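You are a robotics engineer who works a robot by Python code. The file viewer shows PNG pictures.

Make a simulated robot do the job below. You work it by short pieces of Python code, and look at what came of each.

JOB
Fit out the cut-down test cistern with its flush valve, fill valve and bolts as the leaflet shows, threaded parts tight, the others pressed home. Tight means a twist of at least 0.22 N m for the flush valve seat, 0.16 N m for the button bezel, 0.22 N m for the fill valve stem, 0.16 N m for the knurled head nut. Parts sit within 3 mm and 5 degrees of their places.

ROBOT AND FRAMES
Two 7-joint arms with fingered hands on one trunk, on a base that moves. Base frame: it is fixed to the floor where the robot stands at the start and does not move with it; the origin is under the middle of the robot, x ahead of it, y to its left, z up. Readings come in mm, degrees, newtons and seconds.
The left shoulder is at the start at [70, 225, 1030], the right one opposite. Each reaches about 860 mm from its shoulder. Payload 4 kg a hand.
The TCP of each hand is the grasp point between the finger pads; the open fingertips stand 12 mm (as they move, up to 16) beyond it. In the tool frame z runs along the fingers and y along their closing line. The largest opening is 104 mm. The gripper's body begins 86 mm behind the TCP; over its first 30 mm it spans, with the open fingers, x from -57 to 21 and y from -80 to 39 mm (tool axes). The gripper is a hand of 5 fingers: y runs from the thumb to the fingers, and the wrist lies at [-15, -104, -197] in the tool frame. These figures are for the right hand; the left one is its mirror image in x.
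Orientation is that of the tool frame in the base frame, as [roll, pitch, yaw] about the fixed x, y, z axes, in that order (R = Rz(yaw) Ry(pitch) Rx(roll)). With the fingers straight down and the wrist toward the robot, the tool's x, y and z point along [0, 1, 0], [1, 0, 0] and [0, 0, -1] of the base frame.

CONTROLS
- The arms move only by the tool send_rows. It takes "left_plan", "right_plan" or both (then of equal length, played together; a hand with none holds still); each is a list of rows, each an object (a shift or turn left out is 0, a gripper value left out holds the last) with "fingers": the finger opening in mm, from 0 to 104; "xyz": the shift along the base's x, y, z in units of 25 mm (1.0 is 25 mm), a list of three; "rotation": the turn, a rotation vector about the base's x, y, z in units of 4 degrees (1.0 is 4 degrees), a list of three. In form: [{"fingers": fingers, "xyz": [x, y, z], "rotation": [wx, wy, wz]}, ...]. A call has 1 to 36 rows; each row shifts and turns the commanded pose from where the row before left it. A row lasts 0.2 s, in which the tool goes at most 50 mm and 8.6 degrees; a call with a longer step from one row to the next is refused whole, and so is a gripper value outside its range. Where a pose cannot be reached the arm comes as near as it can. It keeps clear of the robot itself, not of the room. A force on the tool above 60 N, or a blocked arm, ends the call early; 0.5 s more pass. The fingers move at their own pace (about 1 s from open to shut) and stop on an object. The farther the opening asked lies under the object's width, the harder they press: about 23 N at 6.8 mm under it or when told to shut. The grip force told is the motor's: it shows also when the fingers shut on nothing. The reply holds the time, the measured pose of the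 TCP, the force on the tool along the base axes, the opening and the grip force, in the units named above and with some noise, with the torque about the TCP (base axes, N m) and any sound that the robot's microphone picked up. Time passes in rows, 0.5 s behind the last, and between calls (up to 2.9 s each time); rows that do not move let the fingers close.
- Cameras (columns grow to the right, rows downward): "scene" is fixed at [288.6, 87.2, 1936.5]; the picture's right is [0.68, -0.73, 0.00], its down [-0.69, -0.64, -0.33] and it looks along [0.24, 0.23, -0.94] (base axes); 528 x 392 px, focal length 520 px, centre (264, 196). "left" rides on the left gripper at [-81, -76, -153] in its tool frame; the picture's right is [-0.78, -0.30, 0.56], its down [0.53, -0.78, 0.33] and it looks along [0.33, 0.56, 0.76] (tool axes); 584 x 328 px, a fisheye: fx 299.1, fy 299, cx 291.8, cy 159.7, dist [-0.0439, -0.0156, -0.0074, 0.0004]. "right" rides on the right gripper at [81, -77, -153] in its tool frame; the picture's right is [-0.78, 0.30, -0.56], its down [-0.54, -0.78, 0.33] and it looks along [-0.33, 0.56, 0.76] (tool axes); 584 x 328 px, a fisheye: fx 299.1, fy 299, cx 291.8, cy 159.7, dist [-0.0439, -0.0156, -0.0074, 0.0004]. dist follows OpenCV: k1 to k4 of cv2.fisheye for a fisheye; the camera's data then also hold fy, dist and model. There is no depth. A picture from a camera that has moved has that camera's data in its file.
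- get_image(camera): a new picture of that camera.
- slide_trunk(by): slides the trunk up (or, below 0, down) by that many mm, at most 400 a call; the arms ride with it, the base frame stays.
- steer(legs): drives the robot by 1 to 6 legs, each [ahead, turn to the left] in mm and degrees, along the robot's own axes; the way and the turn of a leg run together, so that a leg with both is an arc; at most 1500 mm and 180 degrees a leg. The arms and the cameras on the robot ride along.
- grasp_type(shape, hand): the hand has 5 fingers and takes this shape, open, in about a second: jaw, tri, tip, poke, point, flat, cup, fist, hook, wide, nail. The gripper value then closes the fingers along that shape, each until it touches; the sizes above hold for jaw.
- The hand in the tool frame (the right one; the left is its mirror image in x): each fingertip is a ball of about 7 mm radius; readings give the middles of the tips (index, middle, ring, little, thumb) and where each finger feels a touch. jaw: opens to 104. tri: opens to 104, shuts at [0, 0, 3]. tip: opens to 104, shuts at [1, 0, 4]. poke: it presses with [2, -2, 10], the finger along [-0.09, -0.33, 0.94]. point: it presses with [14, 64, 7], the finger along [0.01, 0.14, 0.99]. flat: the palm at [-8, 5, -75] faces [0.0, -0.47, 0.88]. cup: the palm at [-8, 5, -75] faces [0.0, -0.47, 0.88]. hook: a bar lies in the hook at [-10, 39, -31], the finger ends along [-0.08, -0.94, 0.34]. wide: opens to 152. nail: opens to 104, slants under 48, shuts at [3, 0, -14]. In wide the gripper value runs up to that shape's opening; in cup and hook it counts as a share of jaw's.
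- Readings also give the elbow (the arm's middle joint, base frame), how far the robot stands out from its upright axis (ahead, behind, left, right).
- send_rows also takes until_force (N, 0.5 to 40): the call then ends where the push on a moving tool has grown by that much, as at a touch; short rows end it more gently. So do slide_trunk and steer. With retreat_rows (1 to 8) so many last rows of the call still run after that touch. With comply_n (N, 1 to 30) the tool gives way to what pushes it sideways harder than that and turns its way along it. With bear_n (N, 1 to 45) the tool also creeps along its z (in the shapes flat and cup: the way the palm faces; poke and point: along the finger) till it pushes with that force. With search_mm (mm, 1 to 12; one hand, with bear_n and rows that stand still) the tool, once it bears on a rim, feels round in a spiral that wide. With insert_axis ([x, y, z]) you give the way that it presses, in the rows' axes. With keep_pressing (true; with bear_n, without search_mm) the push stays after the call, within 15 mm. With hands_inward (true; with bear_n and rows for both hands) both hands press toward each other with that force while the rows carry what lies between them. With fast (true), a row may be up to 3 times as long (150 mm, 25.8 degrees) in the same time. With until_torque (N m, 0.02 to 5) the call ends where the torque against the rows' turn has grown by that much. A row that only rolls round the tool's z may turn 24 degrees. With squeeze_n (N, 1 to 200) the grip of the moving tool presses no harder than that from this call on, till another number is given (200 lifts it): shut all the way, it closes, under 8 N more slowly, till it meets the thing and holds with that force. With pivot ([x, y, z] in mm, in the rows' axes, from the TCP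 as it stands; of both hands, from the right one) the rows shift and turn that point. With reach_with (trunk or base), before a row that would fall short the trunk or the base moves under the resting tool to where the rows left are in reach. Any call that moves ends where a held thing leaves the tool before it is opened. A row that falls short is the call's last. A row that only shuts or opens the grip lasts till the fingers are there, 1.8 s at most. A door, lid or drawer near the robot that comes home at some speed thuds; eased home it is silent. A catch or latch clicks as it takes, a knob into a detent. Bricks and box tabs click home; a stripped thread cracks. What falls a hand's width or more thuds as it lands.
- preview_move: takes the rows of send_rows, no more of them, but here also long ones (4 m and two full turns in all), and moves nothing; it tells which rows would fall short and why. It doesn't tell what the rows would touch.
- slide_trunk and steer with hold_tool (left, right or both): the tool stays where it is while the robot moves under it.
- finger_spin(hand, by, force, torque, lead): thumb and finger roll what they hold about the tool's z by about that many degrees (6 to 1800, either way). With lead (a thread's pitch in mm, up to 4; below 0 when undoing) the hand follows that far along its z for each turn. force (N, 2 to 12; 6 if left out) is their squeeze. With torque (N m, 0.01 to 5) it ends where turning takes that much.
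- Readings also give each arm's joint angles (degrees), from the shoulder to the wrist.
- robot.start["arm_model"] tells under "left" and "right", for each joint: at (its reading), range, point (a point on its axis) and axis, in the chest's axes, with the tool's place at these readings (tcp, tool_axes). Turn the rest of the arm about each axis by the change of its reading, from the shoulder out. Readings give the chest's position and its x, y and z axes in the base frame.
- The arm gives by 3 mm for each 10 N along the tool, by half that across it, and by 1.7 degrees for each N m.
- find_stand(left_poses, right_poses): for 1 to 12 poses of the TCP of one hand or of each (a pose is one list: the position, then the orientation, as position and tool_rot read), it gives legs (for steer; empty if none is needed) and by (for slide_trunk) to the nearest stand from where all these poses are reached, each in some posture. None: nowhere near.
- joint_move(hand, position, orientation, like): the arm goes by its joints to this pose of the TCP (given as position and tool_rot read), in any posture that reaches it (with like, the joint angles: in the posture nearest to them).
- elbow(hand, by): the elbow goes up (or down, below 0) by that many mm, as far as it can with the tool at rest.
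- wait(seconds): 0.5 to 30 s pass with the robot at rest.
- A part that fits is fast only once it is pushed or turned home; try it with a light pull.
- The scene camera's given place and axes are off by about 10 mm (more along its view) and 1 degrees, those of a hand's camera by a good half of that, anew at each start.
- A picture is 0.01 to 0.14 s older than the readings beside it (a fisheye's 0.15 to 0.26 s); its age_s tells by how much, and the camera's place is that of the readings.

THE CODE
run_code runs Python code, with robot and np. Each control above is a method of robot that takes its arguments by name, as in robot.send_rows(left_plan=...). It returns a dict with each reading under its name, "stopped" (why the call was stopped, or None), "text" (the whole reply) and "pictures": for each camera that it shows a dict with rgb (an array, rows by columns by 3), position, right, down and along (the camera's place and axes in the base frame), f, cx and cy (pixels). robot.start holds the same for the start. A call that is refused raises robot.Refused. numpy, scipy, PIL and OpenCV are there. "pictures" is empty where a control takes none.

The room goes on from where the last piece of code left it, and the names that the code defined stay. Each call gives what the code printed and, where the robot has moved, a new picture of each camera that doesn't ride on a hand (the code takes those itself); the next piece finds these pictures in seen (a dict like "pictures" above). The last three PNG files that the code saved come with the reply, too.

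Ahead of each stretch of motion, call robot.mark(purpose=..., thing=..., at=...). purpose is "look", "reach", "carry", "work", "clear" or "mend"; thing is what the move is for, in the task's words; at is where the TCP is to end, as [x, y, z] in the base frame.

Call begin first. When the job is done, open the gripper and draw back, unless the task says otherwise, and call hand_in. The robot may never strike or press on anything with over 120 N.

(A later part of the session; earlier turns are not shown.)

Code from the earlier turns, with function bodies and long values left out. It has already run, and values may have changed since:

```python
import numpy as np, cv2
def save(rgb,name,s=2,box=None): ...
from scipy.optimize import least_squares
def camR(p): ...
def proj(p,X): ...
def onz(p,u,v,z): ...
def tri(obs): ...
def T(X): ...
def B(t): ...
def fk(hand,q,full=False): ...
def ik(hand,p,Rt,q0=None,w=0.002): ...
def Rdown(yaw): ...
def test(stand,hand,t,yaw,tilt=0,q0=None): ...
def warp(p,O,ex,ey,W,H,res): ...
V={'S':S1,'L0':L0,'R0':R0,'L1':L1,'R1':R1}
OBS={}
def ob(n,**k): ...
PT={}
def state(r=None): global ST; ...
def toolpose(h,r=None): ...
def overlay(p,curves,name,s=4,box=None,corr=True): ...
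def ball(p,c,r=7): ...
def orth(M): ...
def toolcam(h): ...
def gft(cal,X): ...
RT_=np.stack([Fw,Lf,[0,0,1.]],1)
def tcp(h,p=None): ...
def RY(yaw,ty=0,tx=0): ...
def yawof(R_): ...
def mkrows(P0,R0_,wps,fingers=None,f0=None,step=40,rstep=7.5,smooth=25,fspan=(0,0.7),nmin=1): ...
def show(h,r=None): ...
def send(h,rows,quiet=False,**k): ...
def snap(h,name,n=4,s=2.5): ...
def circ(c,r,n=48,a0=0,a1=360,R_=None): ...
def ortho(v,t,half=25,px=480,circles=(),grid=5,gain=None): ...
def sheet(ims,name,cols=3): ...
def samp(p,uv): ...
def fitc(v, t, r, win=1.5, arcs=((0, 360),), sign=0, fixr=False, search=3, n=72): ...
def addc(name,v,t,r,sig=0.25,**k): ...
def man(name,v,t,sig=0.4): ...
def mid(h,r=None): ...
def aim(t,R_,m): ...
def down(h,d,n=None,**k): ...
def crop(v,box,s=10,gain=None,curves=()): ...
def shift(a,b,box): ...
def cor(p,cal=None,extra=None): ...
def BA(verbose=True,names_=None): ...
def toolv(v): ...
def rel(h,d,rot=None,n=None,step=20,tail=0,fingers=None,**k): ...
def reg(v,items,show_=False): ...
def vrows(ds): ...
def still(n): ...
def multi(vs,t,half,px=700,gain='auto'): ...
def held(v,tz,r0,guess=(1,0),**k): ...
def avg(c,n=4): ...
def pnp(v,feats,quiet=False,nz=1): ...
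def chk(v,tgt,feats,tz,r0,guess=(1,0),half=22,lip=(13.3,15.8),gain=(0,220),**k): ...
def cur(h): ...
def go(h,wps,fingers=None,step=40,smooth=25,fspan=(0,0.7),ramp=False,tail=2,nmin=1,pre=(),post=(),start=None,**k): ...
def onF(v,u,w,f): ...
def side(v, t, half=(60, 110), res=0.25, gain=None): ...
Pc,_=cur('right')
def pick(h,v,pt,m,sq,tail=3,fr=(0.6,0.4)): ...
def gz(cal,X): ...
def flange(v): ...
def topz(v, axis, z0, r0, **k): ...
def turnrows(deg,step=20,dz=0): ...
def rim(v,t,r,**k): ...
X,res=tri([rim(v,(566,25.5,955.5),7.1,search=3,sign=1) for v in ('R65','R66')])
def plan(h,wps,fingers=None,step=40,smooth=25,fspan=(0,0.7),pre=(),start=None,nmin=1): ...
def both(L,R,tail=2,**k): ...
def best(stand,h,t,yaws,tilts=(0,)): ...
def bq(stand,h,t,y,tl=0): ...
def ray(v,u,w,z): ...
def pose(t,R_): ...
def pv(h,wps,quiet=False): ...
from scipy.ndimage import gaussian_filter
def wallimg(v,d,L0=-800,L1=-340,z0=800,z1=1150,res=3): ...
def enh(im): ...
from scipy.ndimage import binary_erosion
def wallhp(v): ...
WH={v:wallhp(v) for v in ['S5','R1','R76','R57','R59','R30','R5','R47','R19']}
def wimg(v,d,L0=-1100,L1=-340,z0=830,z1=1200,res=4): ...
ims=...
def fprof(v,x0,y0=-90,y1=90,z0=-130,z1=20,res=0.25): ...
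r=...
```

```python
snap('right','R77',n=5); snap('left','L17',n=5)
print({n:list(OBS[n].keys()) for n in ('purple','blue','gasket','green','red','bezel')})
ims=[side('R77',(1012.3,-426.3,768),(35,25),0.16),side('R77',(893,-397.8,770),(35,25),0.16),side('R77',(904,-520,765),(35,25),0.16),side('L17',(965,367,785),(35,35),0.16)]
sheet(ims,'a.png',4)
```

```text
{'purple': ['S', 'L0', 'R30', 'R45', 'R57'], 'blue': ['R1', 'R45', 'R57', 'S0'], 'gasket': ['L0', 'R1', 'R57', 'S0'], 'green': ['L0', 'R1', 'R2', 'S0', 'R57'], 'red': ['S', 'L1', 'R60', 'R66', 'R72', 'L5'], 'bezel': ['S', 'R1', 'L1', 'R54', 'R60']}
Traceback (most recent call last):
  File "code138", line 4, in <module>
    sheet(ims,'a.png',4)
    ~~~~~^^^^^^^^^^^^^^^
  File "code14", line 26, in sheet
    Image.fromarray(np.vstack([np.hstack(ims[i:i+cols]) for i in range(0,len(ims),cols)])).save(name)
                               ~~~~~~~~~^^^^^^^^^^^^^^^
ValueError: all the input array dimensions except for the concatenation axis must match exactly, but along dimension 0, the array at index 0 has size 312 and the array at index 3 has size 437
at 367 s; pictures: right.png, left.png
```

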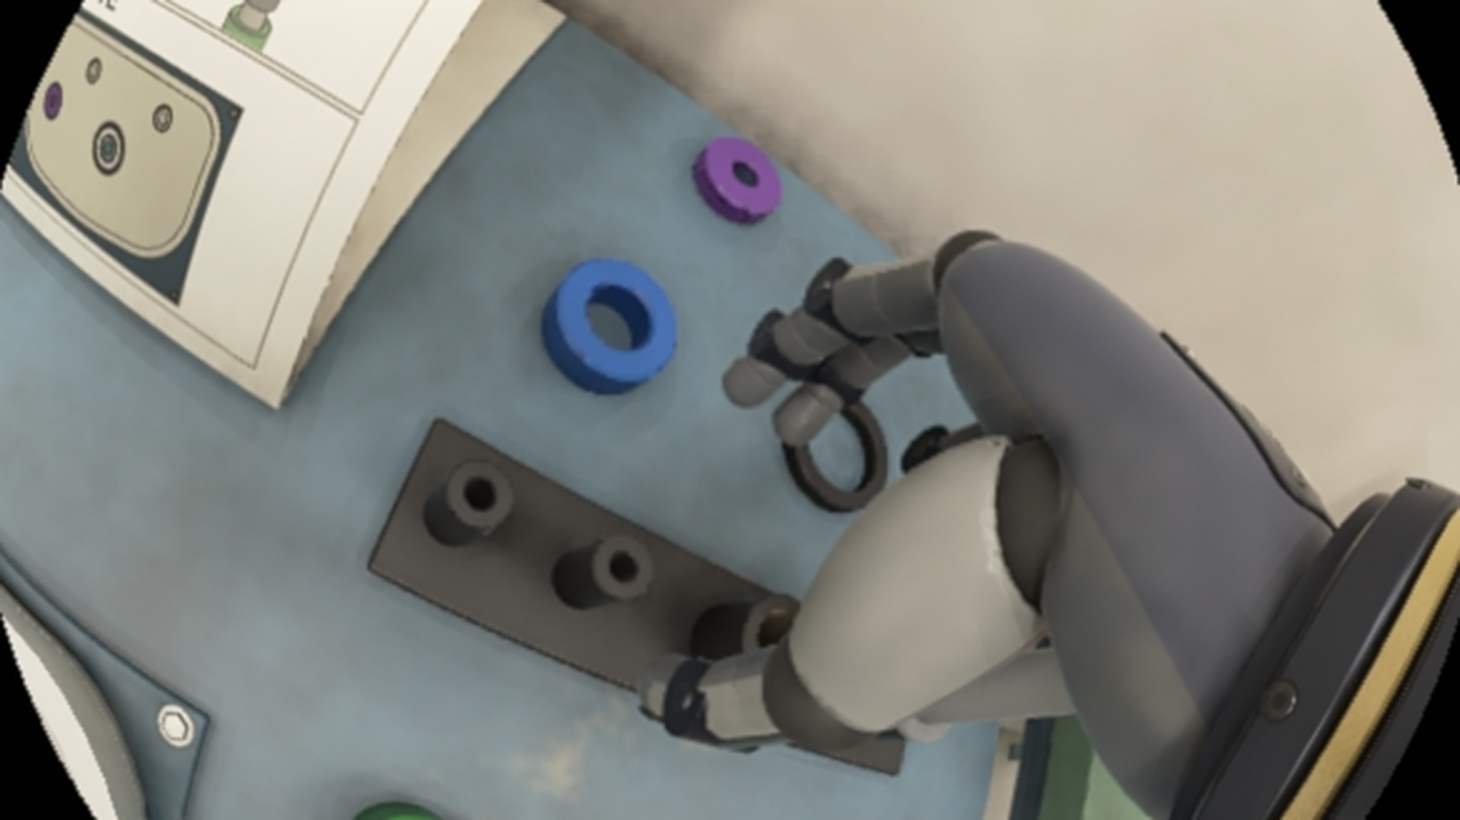

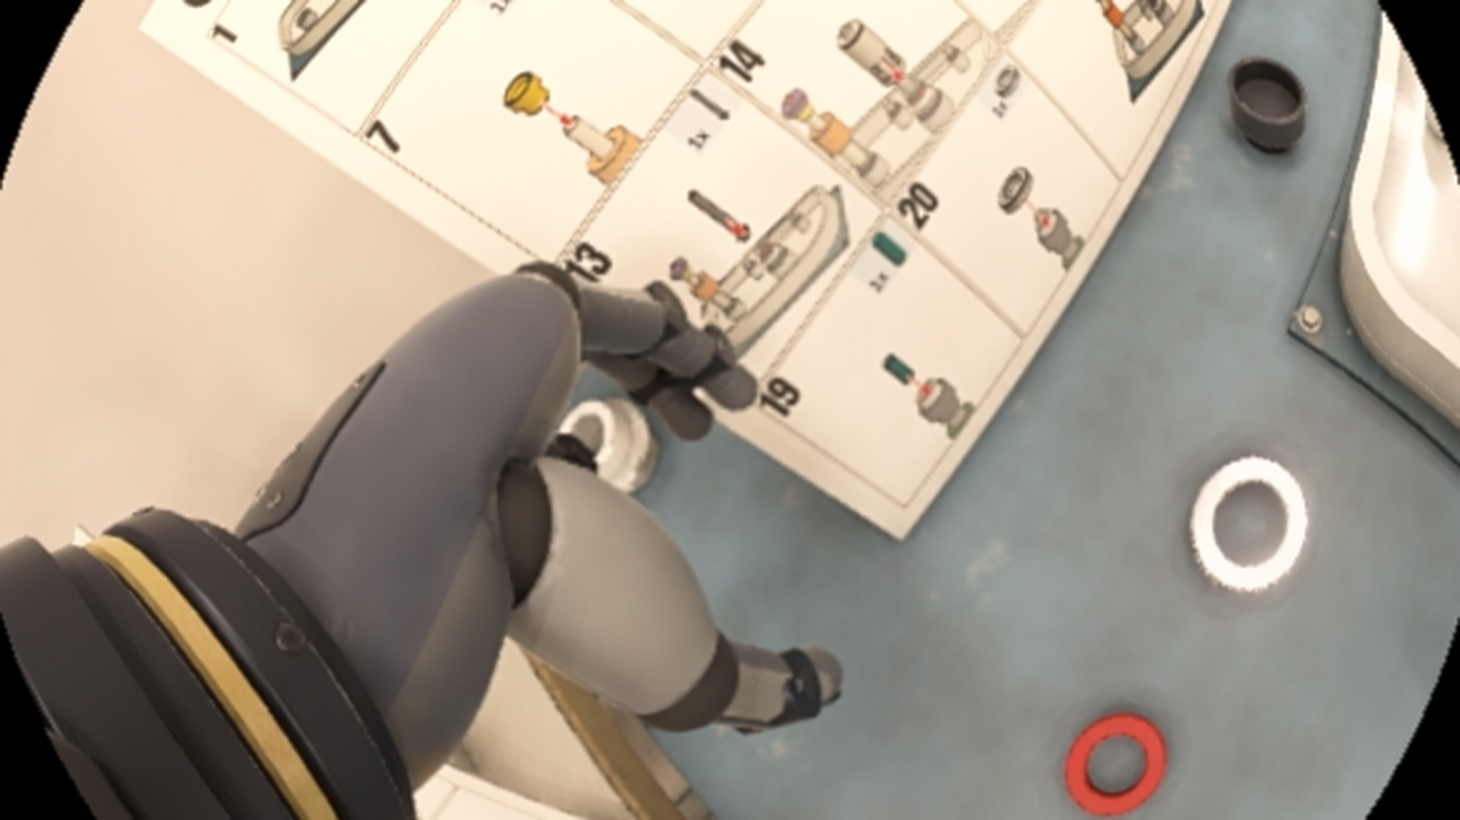

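```python
ims=[side('R77',(1012.3,-426.3,768),(35,35),0.16),side('R77',(893,-397.8,770),(35,35),0.16),side('R77',(904,-520,765),(35,35),0.16),side('L17',(965,367,785),(35,35),0.16)]
sheet(ims,'a.png',4)
print(fitc('R77',T(PT['blue']),13.5,search=3),T(PT['blue']))
print(fitc('R77',T(PT['blue']),26.2,search=3,arcs=((-100,100),)))
print(fitc('R77',T(PT['purple']),23.7,search=3,arcs=((-100,100),)),T(PT['purple']))
print(fitc('R77',T(PT['purple']),7,search=3))
pnp('L17',['red','bezel'])
ims=[ortho('R77',PT_,35,400) for PT_ in (T(PT['purple']),T(PT['blue']),T(PT['gasket']))]+[ortho('L17',(965,367,803),35,400)]
sheet(ims,'b.png',4)
```

```text
(array([ 893. , -397.1,  776.8]), np.float64(13.716043890960092), 0.4442563151320702) [ 892.8 -397.6  776.8]
(array([ 893.3, -397.1,  776.8]), np.float64(25.48033664613106), 0.5546536436817672)
(array([1010.7, -425.1,  772.1]), np.float64(23.108798500975155), 0.5848755839023624) [1012.3 -426.1  772.1]
(array([1010.8, -425.6,  772.1]), np.float64(7.6056254810833925), 0.32713767157689205)
   red [-0.3  0.1  0. ] r 21.98 rms 0.44
   bezel [0.2 0.3 0. ] r 26.94 rms 0.34
  shift [-0.8  0.6  0.4] cost 6.3 tool [771.2 302.1 919. ]
at 367 s; pictures: a.png, b.png
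```

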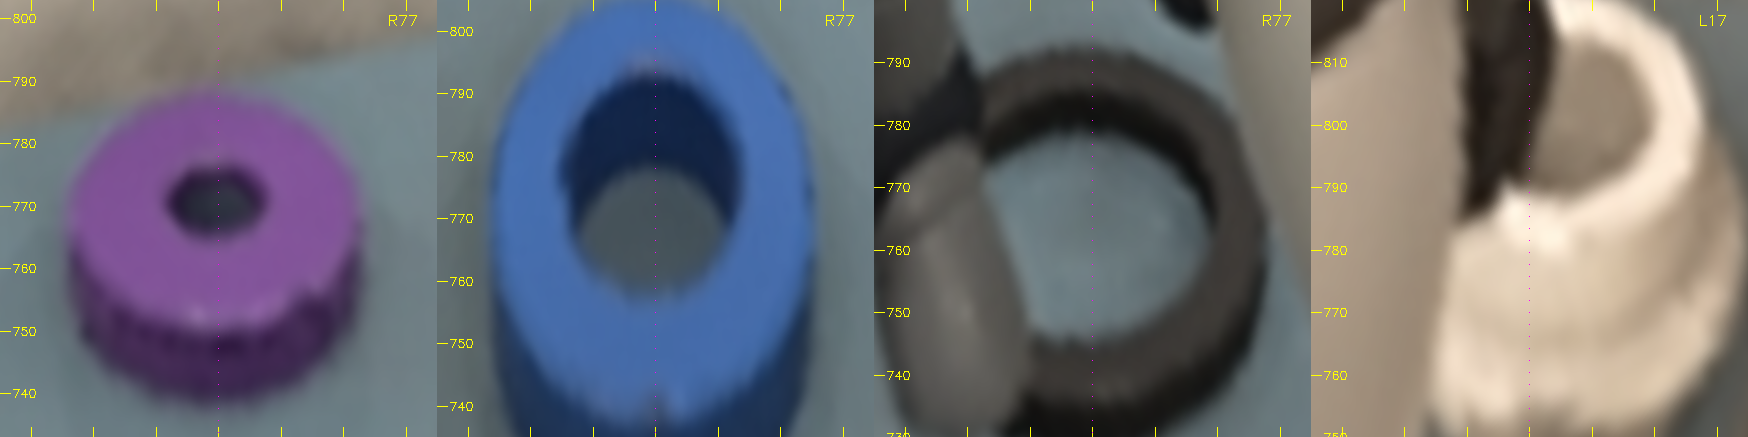

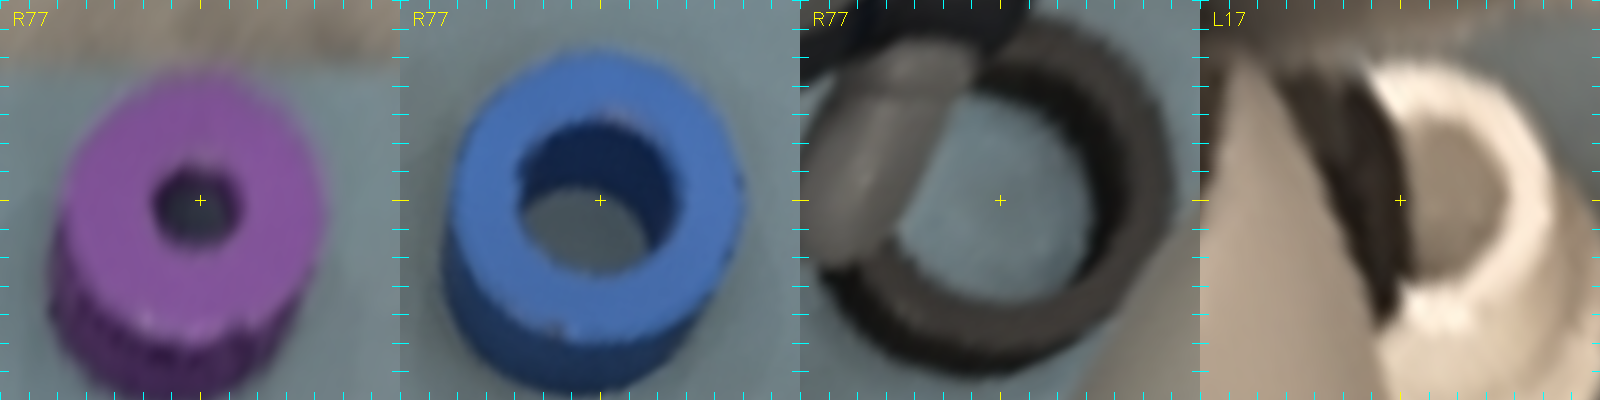

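```python
robot.mark(purpose='reach',thing='knurled head nut and flush valve seat',at=list(B([1004,-427,808])))
L=plan('left',[((815,355,908),-22),((905,368,868),-20),((962,366,842),-20)],fingers=66,smooth=40,step=35)
R=plan('right',[((950,-428,832),3),((1004,-427,808),5)],fingers=60,smooth=30,step=35)
print(robot.preview_move(left_plan=L)['text'][:120]); print(robot.preview_move(right_plan=R)['text'][:120])
r=both(L,R,tail=3)
snap('right','R78',n=5); snap('left','L18',n=5)
```

```text
every row is in reach
left fingertips at the last pose, as now bent (base frame): [[489.0, 935.0, 839.0], [483.0, 951.0,
every row is in reach
right fingertips at the last pose, as now bent (base frame): [[1043.0, 416.0, 805.0], [1056.0, 403
left T [961.2 365.7 843.1] yaw -19.8 z-axis [ 0.2 -0. ] F [ 0.6 -0.4  0.2] Tq [0.01, 0.01, -0.03] open 66.1 grip 0.1 stopped None
   tips [-9.1, 38.9, 3.9] [-0.1, -41.6, 2.8] q [ 69  44 -28  35  66 -71 -40] {'left_mean force': [0.13, 0.42, -0.03], 'right_mean force': [0.18, -0.06, 0.17], "left joints allow a turn about the tool's z of": [10.0, -110.0], "right joints allow a turn about the tool's z of": [60.0, -20.0]}
right T [1002.6 -427.5  807.4] yaw 4.8 z-axis [0.2 0.3] F [-0.1 -0.   0.5] Tq [0.0, -0.03, -0.02] open 58.8 grip 0.0 stopped None
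   tips [7.8, 36.0, 5.1] [0.0, -38.0, 3.1] q [ 80  26 -80  43  74 -51   9] {'left_mean force': [0.13, 0.42, -0.03], 'right_mean force': [0.18, -0.06, 0.17], "left joints allow a turn about the tool's z of": [10.0, -110.0], "right joints allow a turn about the tool's z of": [60.0, -20.0]}
at 369 s; pictures: scene, right.png, left.png
```

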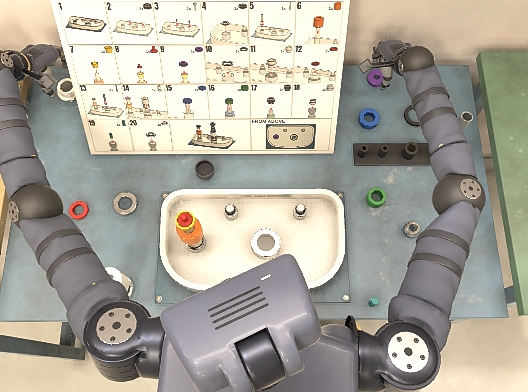

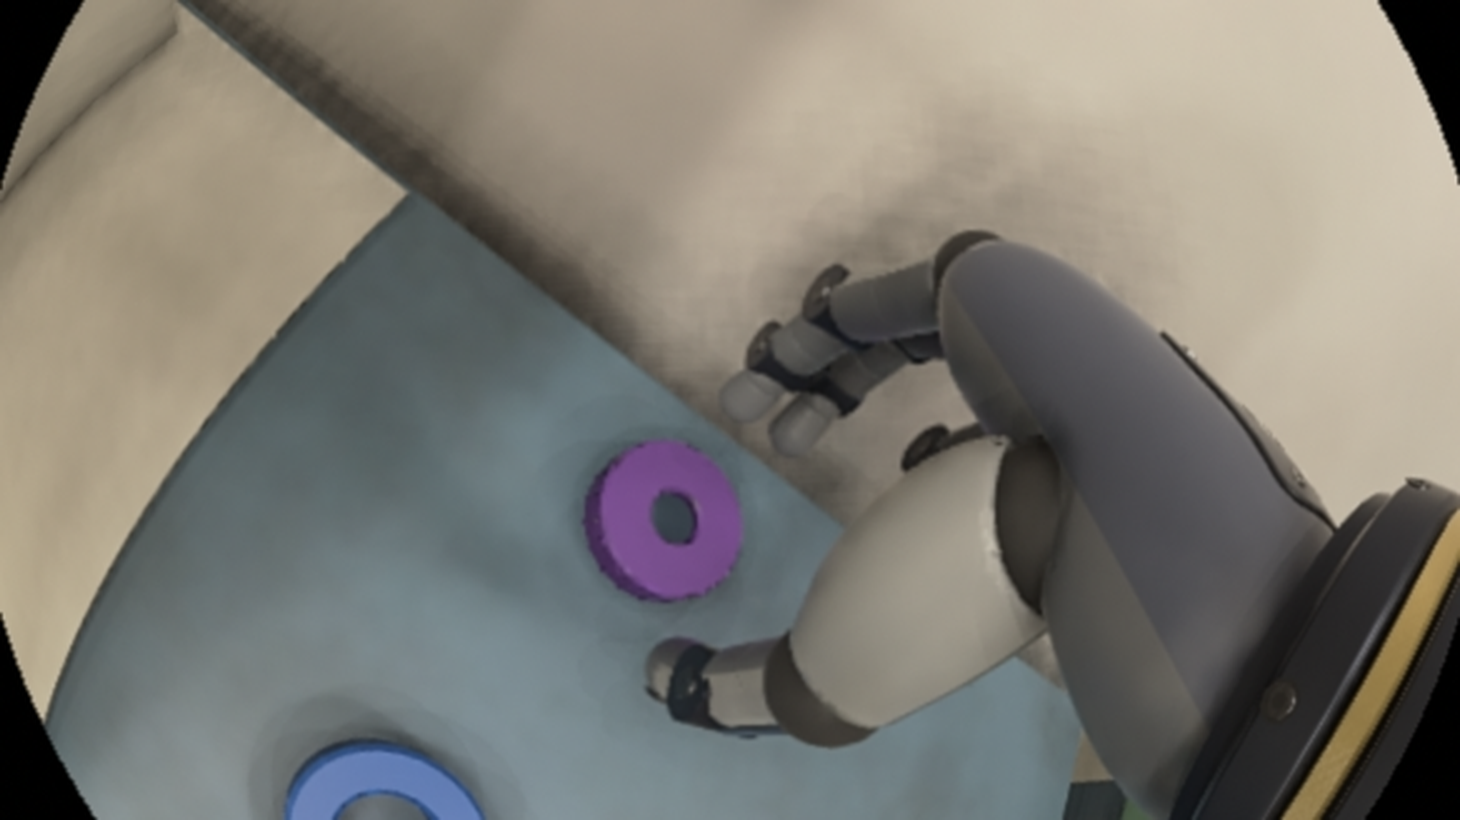

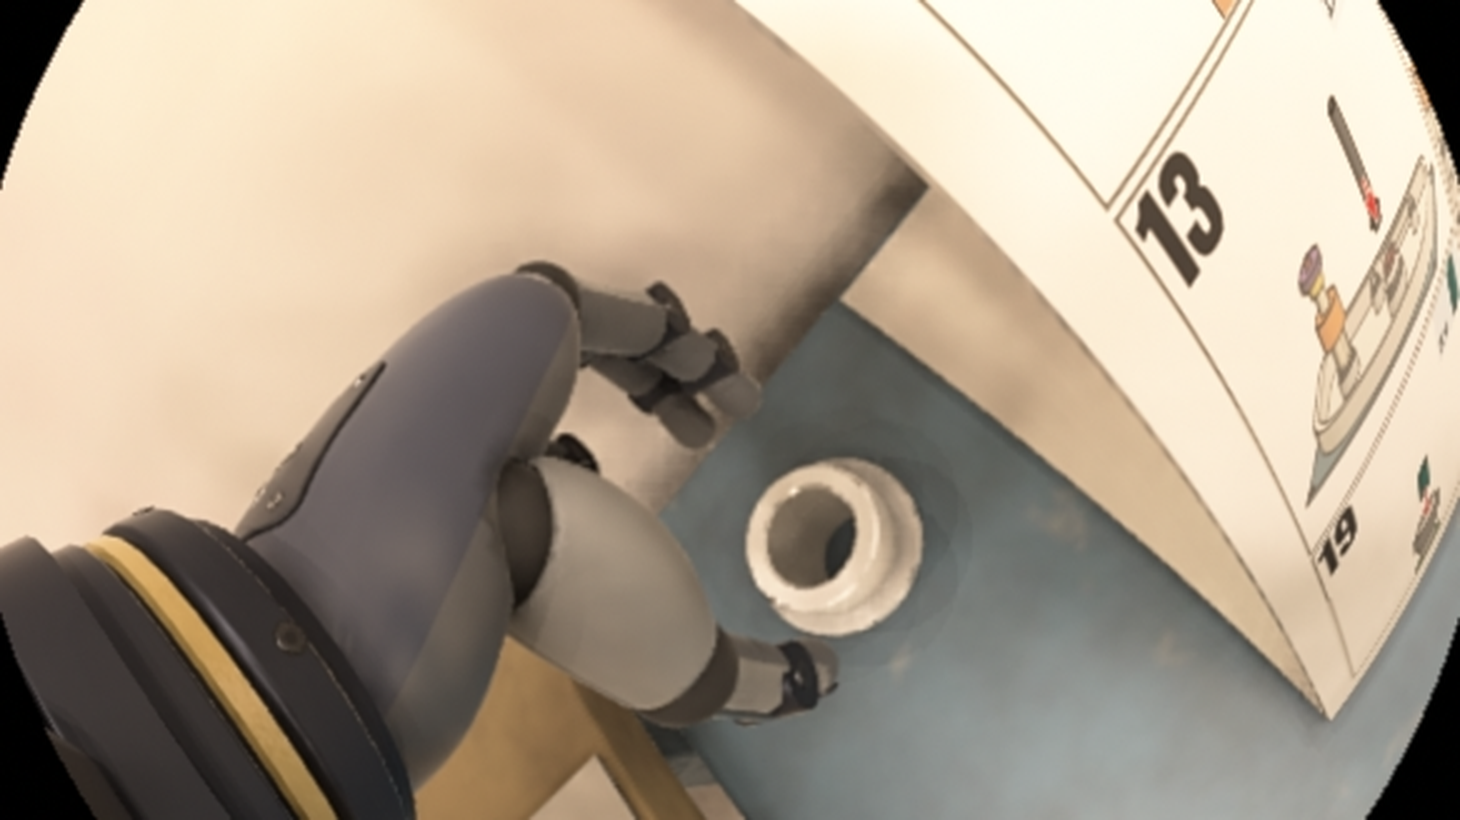

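```python
ims=[]
ims.append(addc('purple','R78',(1012,-426,771.5),7.6,search=3))
print(fitc('R78',(1012,-426,771.5),23,search=3,arcs=((-130,50),)))
ims.append(addc('seat','L18',(967,365.5,800),15.5,search=4,sign=1))
ims.append(addc('seat','L17',(967.8,364.2,800),15.5,search=1,sign=1,arcs=((-180,20),),fixr=True))
ims.append(addc('seat','S4',(967.5,366.7,800),15.5,search=2,sign=1,win=3,sig=0.3))
sheet(ims,'b.png',4)
X,*_=tri([(cor(V[v]),o[0],o[1]) for v,o in OBS['seat'].items()]); print(T(X),_)
X2,*_=tri([(cor(V[v]),o[0],o[1]) for v,o in OBS['purple'].items()]); print(T(X2),_)
sheet([side('L18',(967,365.5,785),(40,70),0.16),side('R78',(1012,-426,765),(40,70),0.16)],'a.png',2)
```

```text
purple R78 [1012.3 -425.9  771.5] r 7.97 rms 0.30
(array([1013.2, -426.2,  771.5]), np.float64(22.749598989061543), 0.3331045256447874)
seat L18 [967.8 366.1 800. ] r 16.07 rms 0.28
seat L17 [968.4 364.4 800. ] r 15.50 rms 0.39
seat S4 [967.3 366.9 800. ] r 15.56 rms 0.39
Traceback (most recent call last):
  File "code141", line 8, in <module>
    X,*_=tri([(cor(V[v]),o[0],o[1]) for v,o in OBS['seat'].items()]); print(T(X),_)
         ~~~^^^^^^^^^^^^^^^^^^^^^^^^^^^^^^^^^^^^^^^^^^^^^^^^^^^^^^^^
  File "code3", line 30, in tri
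    o,d=ray(p,u,v); M=np.eye(3)-np.outer(d,d); A+=M; b+=M@o; rs.append((o,M))
        ~~~^^^^^^^
TypeError: ray() missing 1 required positional argument: 'z'
at 369 s; pictures: b.png
```

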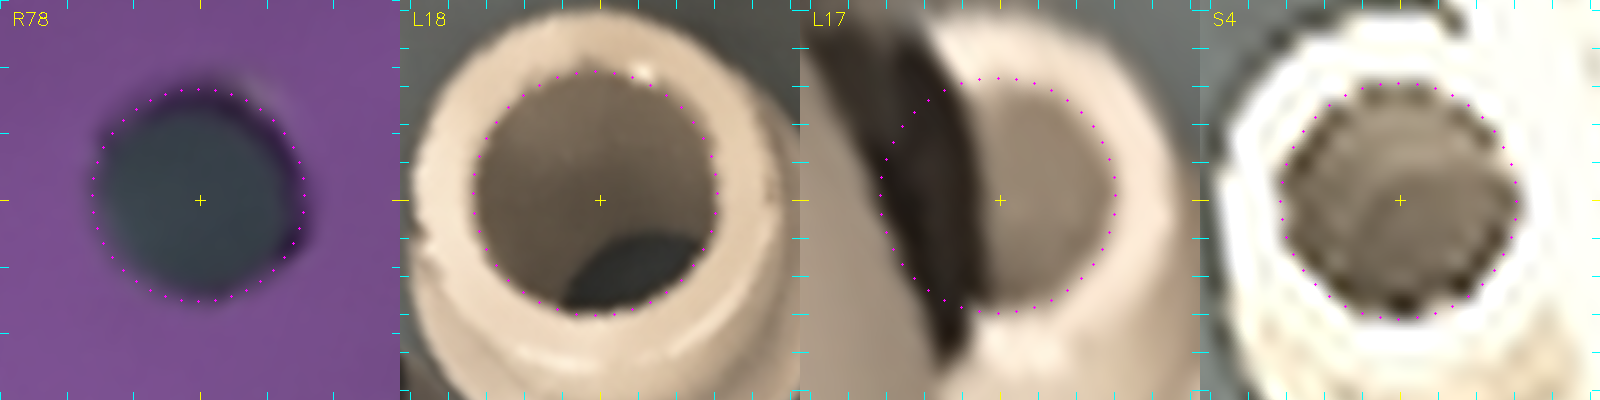

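```python
onz=ray
def ray(p,u,v):
    Rc=camR(p); o=np.array(p['position'],float)
    s=least_squares(lambda x:proj(p,o+300*Rc@np.array([x[0],x[1],1.]))-np.array([u,v]),[(u-p['cx'])/p['f'],(v-p['cy'])/p['f']])
    d=Rc@np.array([s.x[0],s.x[1],1.]); return o,d/np.linalg.norm(d)
def onz(v,u,w,z):
    o,d=ray(cor(V[v]),u,w); return T(o+d*(z-o[2])/d[2])
print(onz('S5',400,65.0,759.5))
X,*_=tri([(cor(V[v]),o[0],o[1]) for v,o in OBS['seat'].items()]); print(T(X),_)
X2,*_=tri([(cor(V[v]),o[0],o[1]) for v,o in OBS['purple'].items()]); print(T(X2),_)
print(fitc('L18',(967.8,366.1,800),24,search=1,arcs=((-60,120),)))
print(fitc('L18',(967.8,366.1,785),30,search=2,arcs=((130,290),)))
sheet([side('L18',(967.8,366.1,775),(40,70),0.16),side('R78',(1012,-426,765),(40,70),0.16)],'a.png',2)
```

```text
[1056.8 -493.   759.5]
[966.1 365.  802.5] [[0.6, 1.3, 0.8]]
[1012.2 -426.1  771.9] [[0.2, 1.0, 0.3, 0.4, 0.1, 0.3]]
(array([968.2, 366.3, 800. ]), np.float64(23.587137935874637), 0.2952922194334135)
(array([964.9, 364.7, 785. ]), np.float64(29.295708539361826), 0.256472103828362)
at 369 s; pictures: a.png
```

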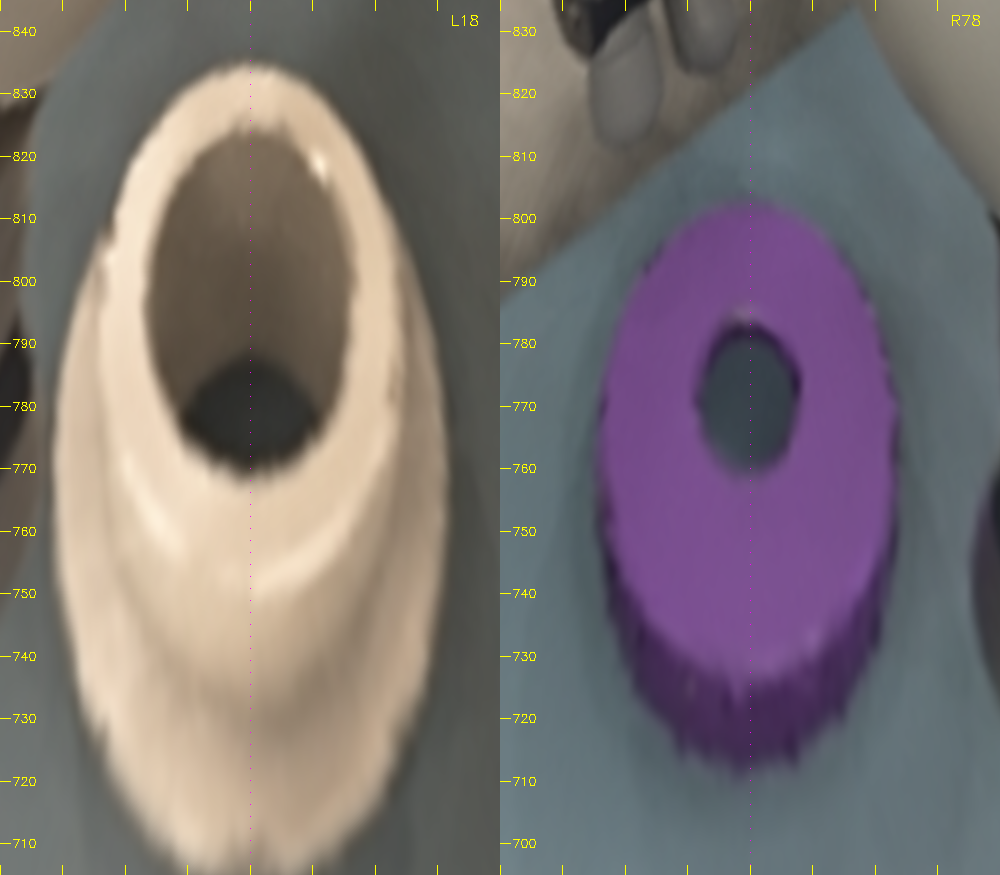

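```python
robot.mark(purpose='reach',thing='knurled head nut and flush valve seat',at=list(B([1012,-426,772])))
def dpick(v,pt,m):
    P_,Rc=toolv(v); return aim(pt,Rc,m)-T(P_)
dR=dpick('R78',(1011.8,-426,768.3),(0,-0.6,3.7)); dL=dpick('L18',(966.7,365.5,797),(0,-0.7,3.5)); print(dR,dL)
def app(d): return vrows([d*np.array([.6,.6,.3]),d*np.array([.4,.4,.3]),d*np.array([0,0,.25]),d*np.array([0,0,.15])])
r=both(app(dL),app(dR),tail=1,until_force=6)
if r['stopped'] is None:
    r=both([{'fingers':0}],[{'fingers':0}],tail=3,squeeze_n=14)
snap('right','R79',s=0); snap('left','L19',s=0)
sheet([crop('R79',(220,130,380,290),4),crop('L19',(220,130,380,290),4)],'a.png',2)
```

```text
[  9.8   1.5 -35.4] [  6.1  -0.4 -42.6]
left T [963.9 366.5 824.7] yaw -19.8 z-axis [0.1 0. ] F [ 0.6  0.5 -0.5] Tq [-0.01, -0.01, 0.01] open 66.1 grip 0.1 stopped stopped in row 2 (right hand): the force on the tool changed by as much as was asked; the commanded pose now lies on the row's line, as far along as the tool got
   tips [-9.1, 38.9, 3.9] [-0.1, -41.6, 2.8] q [ 69  42 -28  31  66 -69 -42] {'right_touch': [None, [-9.1, 64.2, -36.2], None, None, None], "left joints allow a turn about the tool's z of": [0.0, -100.0], "right joints allow a turn about the tool's z of": [60.0, -10.0], 'stopped in row 2 (right hand)': "the force on the tool changed by as much as was asked; the commanded pose now lies on the row's line, as far along as the tool got"}
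right T [1007.8 -425.3  792.4] yaw 4.8 z-axis [0.2 0.1] F [-5.   0.1 -1. ] Tq [0.0, -0.14, 0.01] open 58.2 grip 0.1 stopped stopped in row 2 (right hand): the force on the tool changed by as much as was asked; the commanded pose now lies on the row's line, as far along as the tool got
   tips [7.8, 36.0, 5.1] [0.0, -38.0, 3.1] q [ 79  24 -79  38  75 -49   6] {'right_touch': [None, [-9.1, 64.2, -36.2], None, None, None], "left joints allow a turn about the tool's z of": [0.0, -100.0], "right joints allow a turn about the tool's z of": [60.0, -10.0], 'stopped in row 2 (right hand)': "the force on the tool changed by as much as was asked; the commanded pose now lies on the row's line, as far along as the tool got"}
at 370 s; pictures: scene, a.png
```

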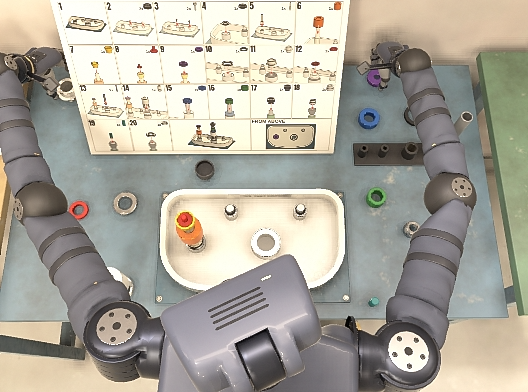

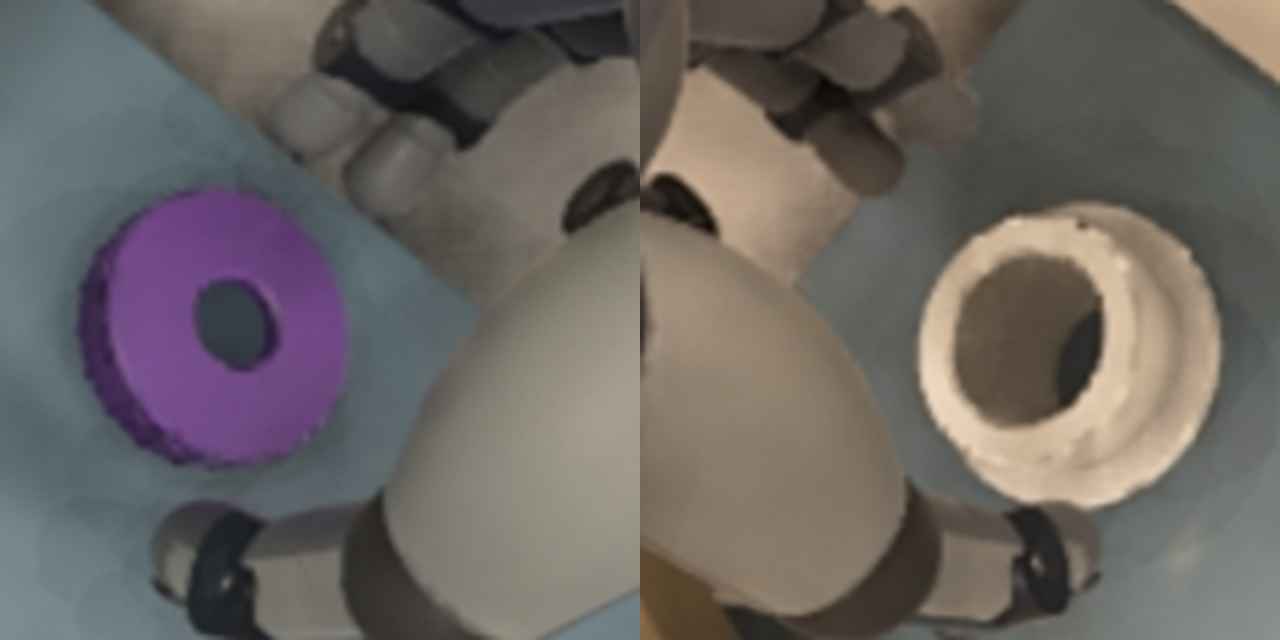

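```python
robot.mark(purpose='reach',thing='knurled head nut and flush valve seat',at=list(B([1005,-426,772])))
Pr=T(cur('right')[0]); Pl=T(cur('left')[0]); print(Pr,Pl)
tL=aim((966.7,365.5,797),toolv('L18')[1],(0,-0.7,3.5)); dL=tL-Pl; print(dL)
dz=771.9-Pr[2]
R=vrows([(-5.5,-0.3,-1),(0,0,-4),(0,0,(dz+5)*.55),(0,0,(dz+5)*.45)]); R[1]['fingers']=68; R[0]['rotation']=[0,0,-0.6]
L=vrows([dL*np.array(f) for f in ((.5,.5,.25),(.5,.5,.25),(0,0,.3),(0,0,.2))])
r=both(L,R,tail=1,until_force=5)
snap('right','R80',s=0); snap('left','L20',s=0)
sheet([crop('R80',(220,130,380,290),4),crop('L20',(220,130,380,290),4)],'a.png',2)
```

```text
[1009.2 -425.9  793.1] [964.5 366.7 825.4]
[  2.9  -1.4 -24.9]
left T [968.4 364.9 801. ] yaw -19.8 z-axis [ 0.2 -0.1] F [0.3 0.  0.5] Tq [0.03, 0.0, 0.04] open 66.1 grip 0.1 stopped None
   tips [-9.1, 38.9, 3.9] [-0.1, -41.6, 2.8] q [ 68  40 -28  27  66 -66 -45] {"left joints allow a turn about the tool's z of": [0.0, -100.0], "right joints allow a turn about the tool's z of": [50.0, -20.0]}
right T [1004.2 -423.8  772.6] yaw 3.0 z-axis [0.1 0.2] F [-0.   0.6 -1. ] Tq [-0.03, 0.03, 0.0] open 68.0 grip 0.0 stopped None
   tips [8.1, 41.3, 4.8] [-0.3, -42.0, 3.0] q [ 77  24 -79  40  72 -48  11] {"left joints allow a turn about the tool's z of": [0.0, -100.0], "right joints allow a turn about the tool's z of": [50.0, -20.0]}
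at 372 s; pictures: scene, a.png
```

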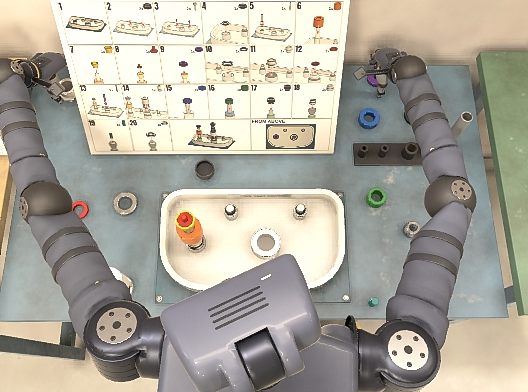

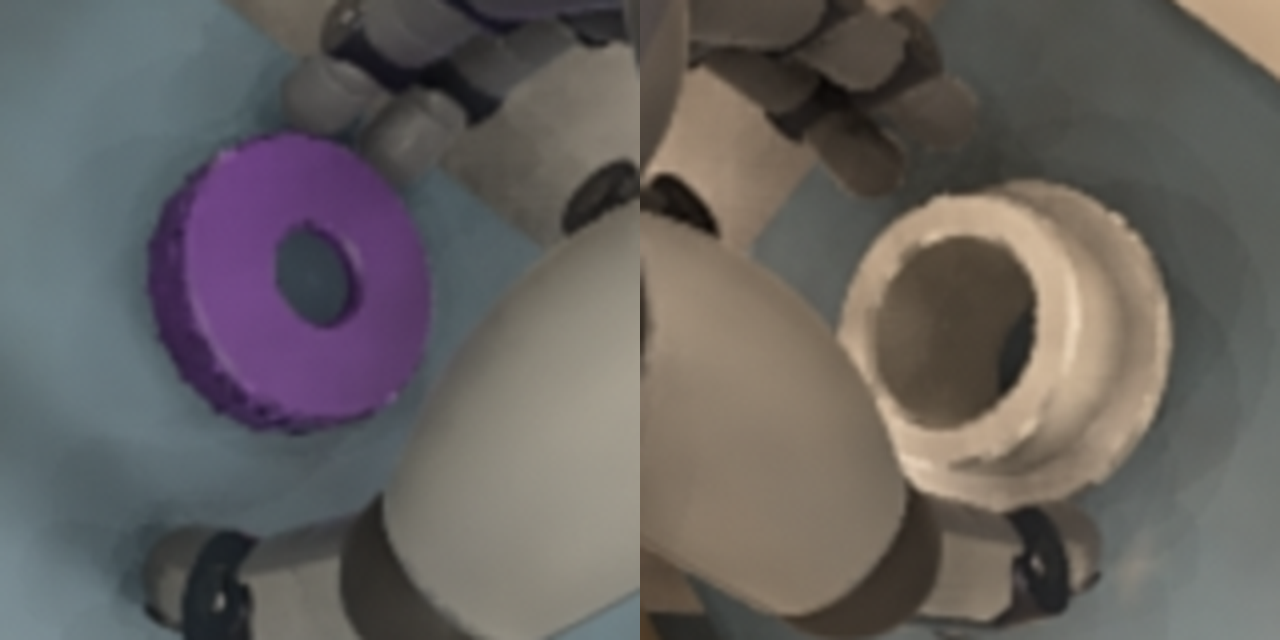

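```python
R=vrows([(0,-1.8,-0.5),(1.5,0,0)]); R[0]['fingers']=0
r=both([{'fingers':0},{'xyz':[0,0,0]}],R,tail=2,squeeze_n=14)
snap('right','R81',s=0); snap('left','L21',s=0)
held('R81',0.3,7.9,search=4); held('L21',-1.5,16,search=3,sign=1)
sheet([crop('R81',(220,130,380,290),4),crop('L21',(220,130,380,290),4)],'a.png',2)
```

```text
left T [968.4 364.9 801.2] yaw -19.8 z-axis [ 0.2 -0.1] F [-0.1  0.1 -1.1] Tq [-0.01, 0.02, -0.01] open 41.4 grip 13.8 stopped None
   tips [-8.8, 26.4, 4.9] [-0.2, -31.5, 2.7] q [ 68  40 -28  27  66 -66 -45] {'left_mean force': [0.19, -0.14, 0.28], 'left_touch': [[-8.1, 19.8, 3.8], [7.1, 20.0, 4.5], None, None, [-1.5, -24.9, 3.4]], 'right_mean force': [0.07, 0.07, 0.31], 'right_touch': [[6.5, 20.8, 4.1], [-7.6, 20.3, 4.1], None, None, [-0.8, -24.9, 4.1]], "left joints allow a turn about the tool's z of": [0.0, -100.0], "right joints allow a turn about the tool's z of": [50.0, -20.0]}
right T [1005.7 -426.6  771.8] yaw 2.9 z-axis [0.3 0.1] F [0.3 0.5 0.2] Tq [0.01, 0.01, -0.01] open 41.0 grip 11.7 stopped None
   tips [8.6, 26.0, 4.1] [0.2, -30.5, 3.3] q [ 77  24 -79  39  72 -47  10] {'left_mean force': [0.19, -0.14, 0.28], 'left_touch': [[-8.1, 19.8, 3.8], [7.1, 20.0, 4.5], None, None, [-1.5, -24.9, 3.4]], 'right_mean force': [0.07, 0.07, 0.31], 'right_touch': [[6.5, 20.8, 4.1], [-7.6, 20.3, 4.1], None, None, [-0.8, -24.9, 4.1]], "left joints allow a turn about the tool's z of": [0.0, -100.0], "right joints allow a turn about the tool's z of": [50.0, -20.0]}
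R81 tool [1005.7 -426.6  771.8] part [1004.4 -426.9  771.5] r 7.91 rms 0.47 in tool [-0.2 -1.3  0.3]
L21 tool [968.4 364.9 801.2] part [967.1 366.2 802.7] r 15.88 rms 0.38 in tool [ 0.7 -1.7 -1.5]
at 373 s; pictures: scene, a.png
```

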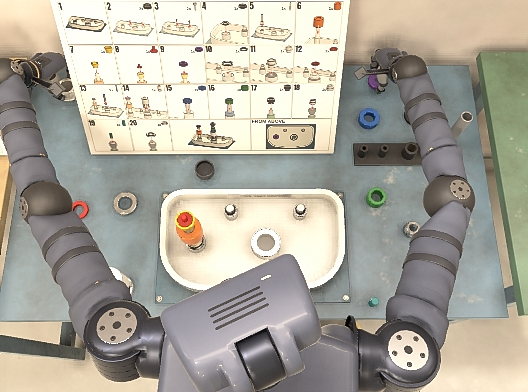

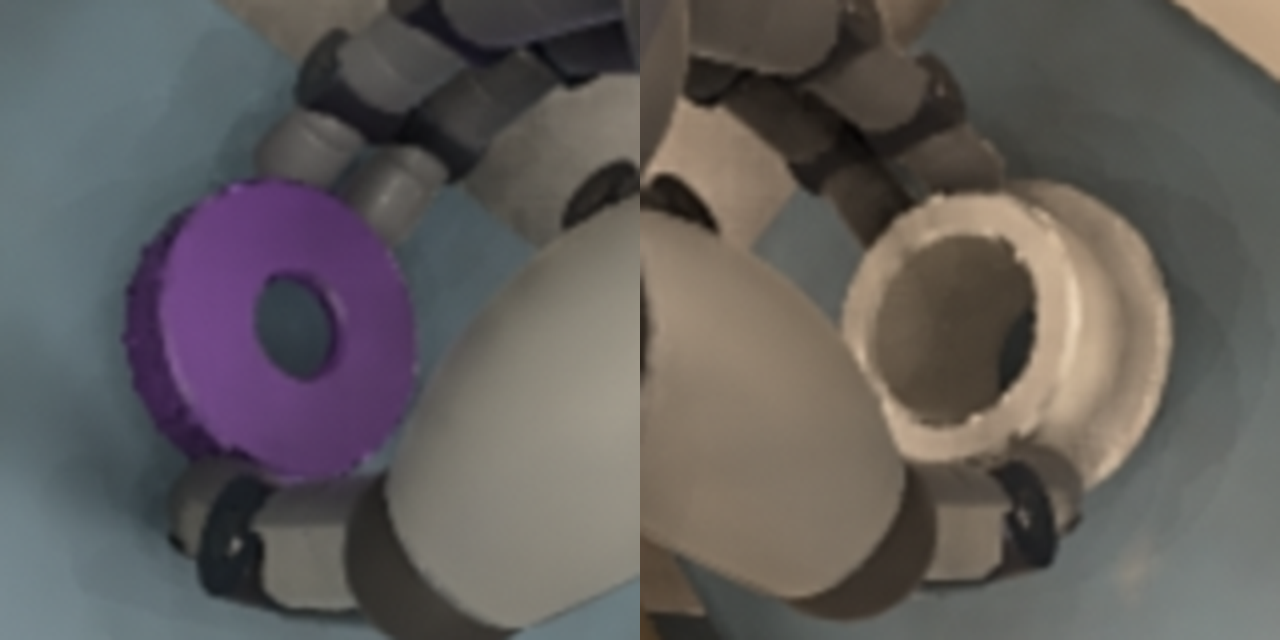

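```python
robot.mark(purpose='carry',thing='knurled head nut and flush valve seat',at=list(B([928,-421,892])))
r=state(robot.slide_trunk(by=120)); print(r['stopped'],r.get('right_touch'),r.get('left_touch'),r.get('heard'))
if r['stopped'] is None:
    r=state(robot.steer(legs=[[-78,0]])); print(r['stopped'],r['robot x, y, heading'],r.get('heard'))
    print(T(np.array(list(r['robot x, y, heading'][:2])+[0])),r['chest position'])
    show('right'); show('left')
snap('right','R82',s=2); snap('left','L22',s=2)
held('R82',0.3,7.9,search=4); held('L22',-1.5,16,search=3,sign=1)
```

```text
None [[6.5, 18.3, 3.8], [-8.0, 21.1, 4.2], None, None, [-1.3, -24.0, 3.8]] [[-7.8, 20.8, 4.5], [6.8, 21.8, 3.8], None, None, [-1.7, -24.2, 2.1]] None
None [201.4, 32.1, 39.7] None
[ 168.4 -115.1    0. ] [201.8, 34.5, 1191.7]
right T [ 929.8 -422.2  891. ] yaw 2.9 z-axis [0.1 0.1] F [ 0.3 -0.4 -0.6] Tq [0.03, 0.01, -0.02] open 37.2 grip 14.3 stopped None
   tips [9.3, 24.9, 3.7] [0.3, -29.0, 3.2] q [ 77  24 -80  38  73 -47  10] {'left_touch': [[-7.9, 22.0, 4.2], [7.2, 21.0, 3.3], None, None, [-2.1, -24.1, 3.1]], 'right_touch': [[7.0, 20.8, 3.6], [-7.6, 21.2, 3.8], None, None, [-1.7, -24.2, 4.5]]}
left T [892.2 369.8 917.8] yaw -19.9 z-axis [ 0.1 -0. ] F [-0.3 -0.4 -0.4] Tq [-0.01, 0.05, -0.04] open 37.7 grip 14.0 stopped None
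   tips [-8.8, 26.4, 4.9] [-1.6, -28.9, 3.2] q [ 68  40 -28  27  66 -66 -45] {'left_touch': [[-7.9, 22.0, 4.2], [7.2, 21.0, 3.3], None, None, [-2.1, -24.1, 3.1]], 'right_touch': [[7.0, 20.8, 3.6], [-7.6, 21.2, 3.8], None, None, [-1.7, -24.2, 4.5]]}
R82 tool [ 929.8 -422.2  891. ] part [ 927.  -422.4  890.7] r 7.22 rms 0.26 in tool [ 0.  -2.7  0.3]
L22 tool [892.2 369.8 917.8] part [890.9 370.  919.3] r 15.89 rms 0.32 in tool [-0.2 -1.3 -1.5]
at 377 s; pictures: scene, right.png, left.png
```

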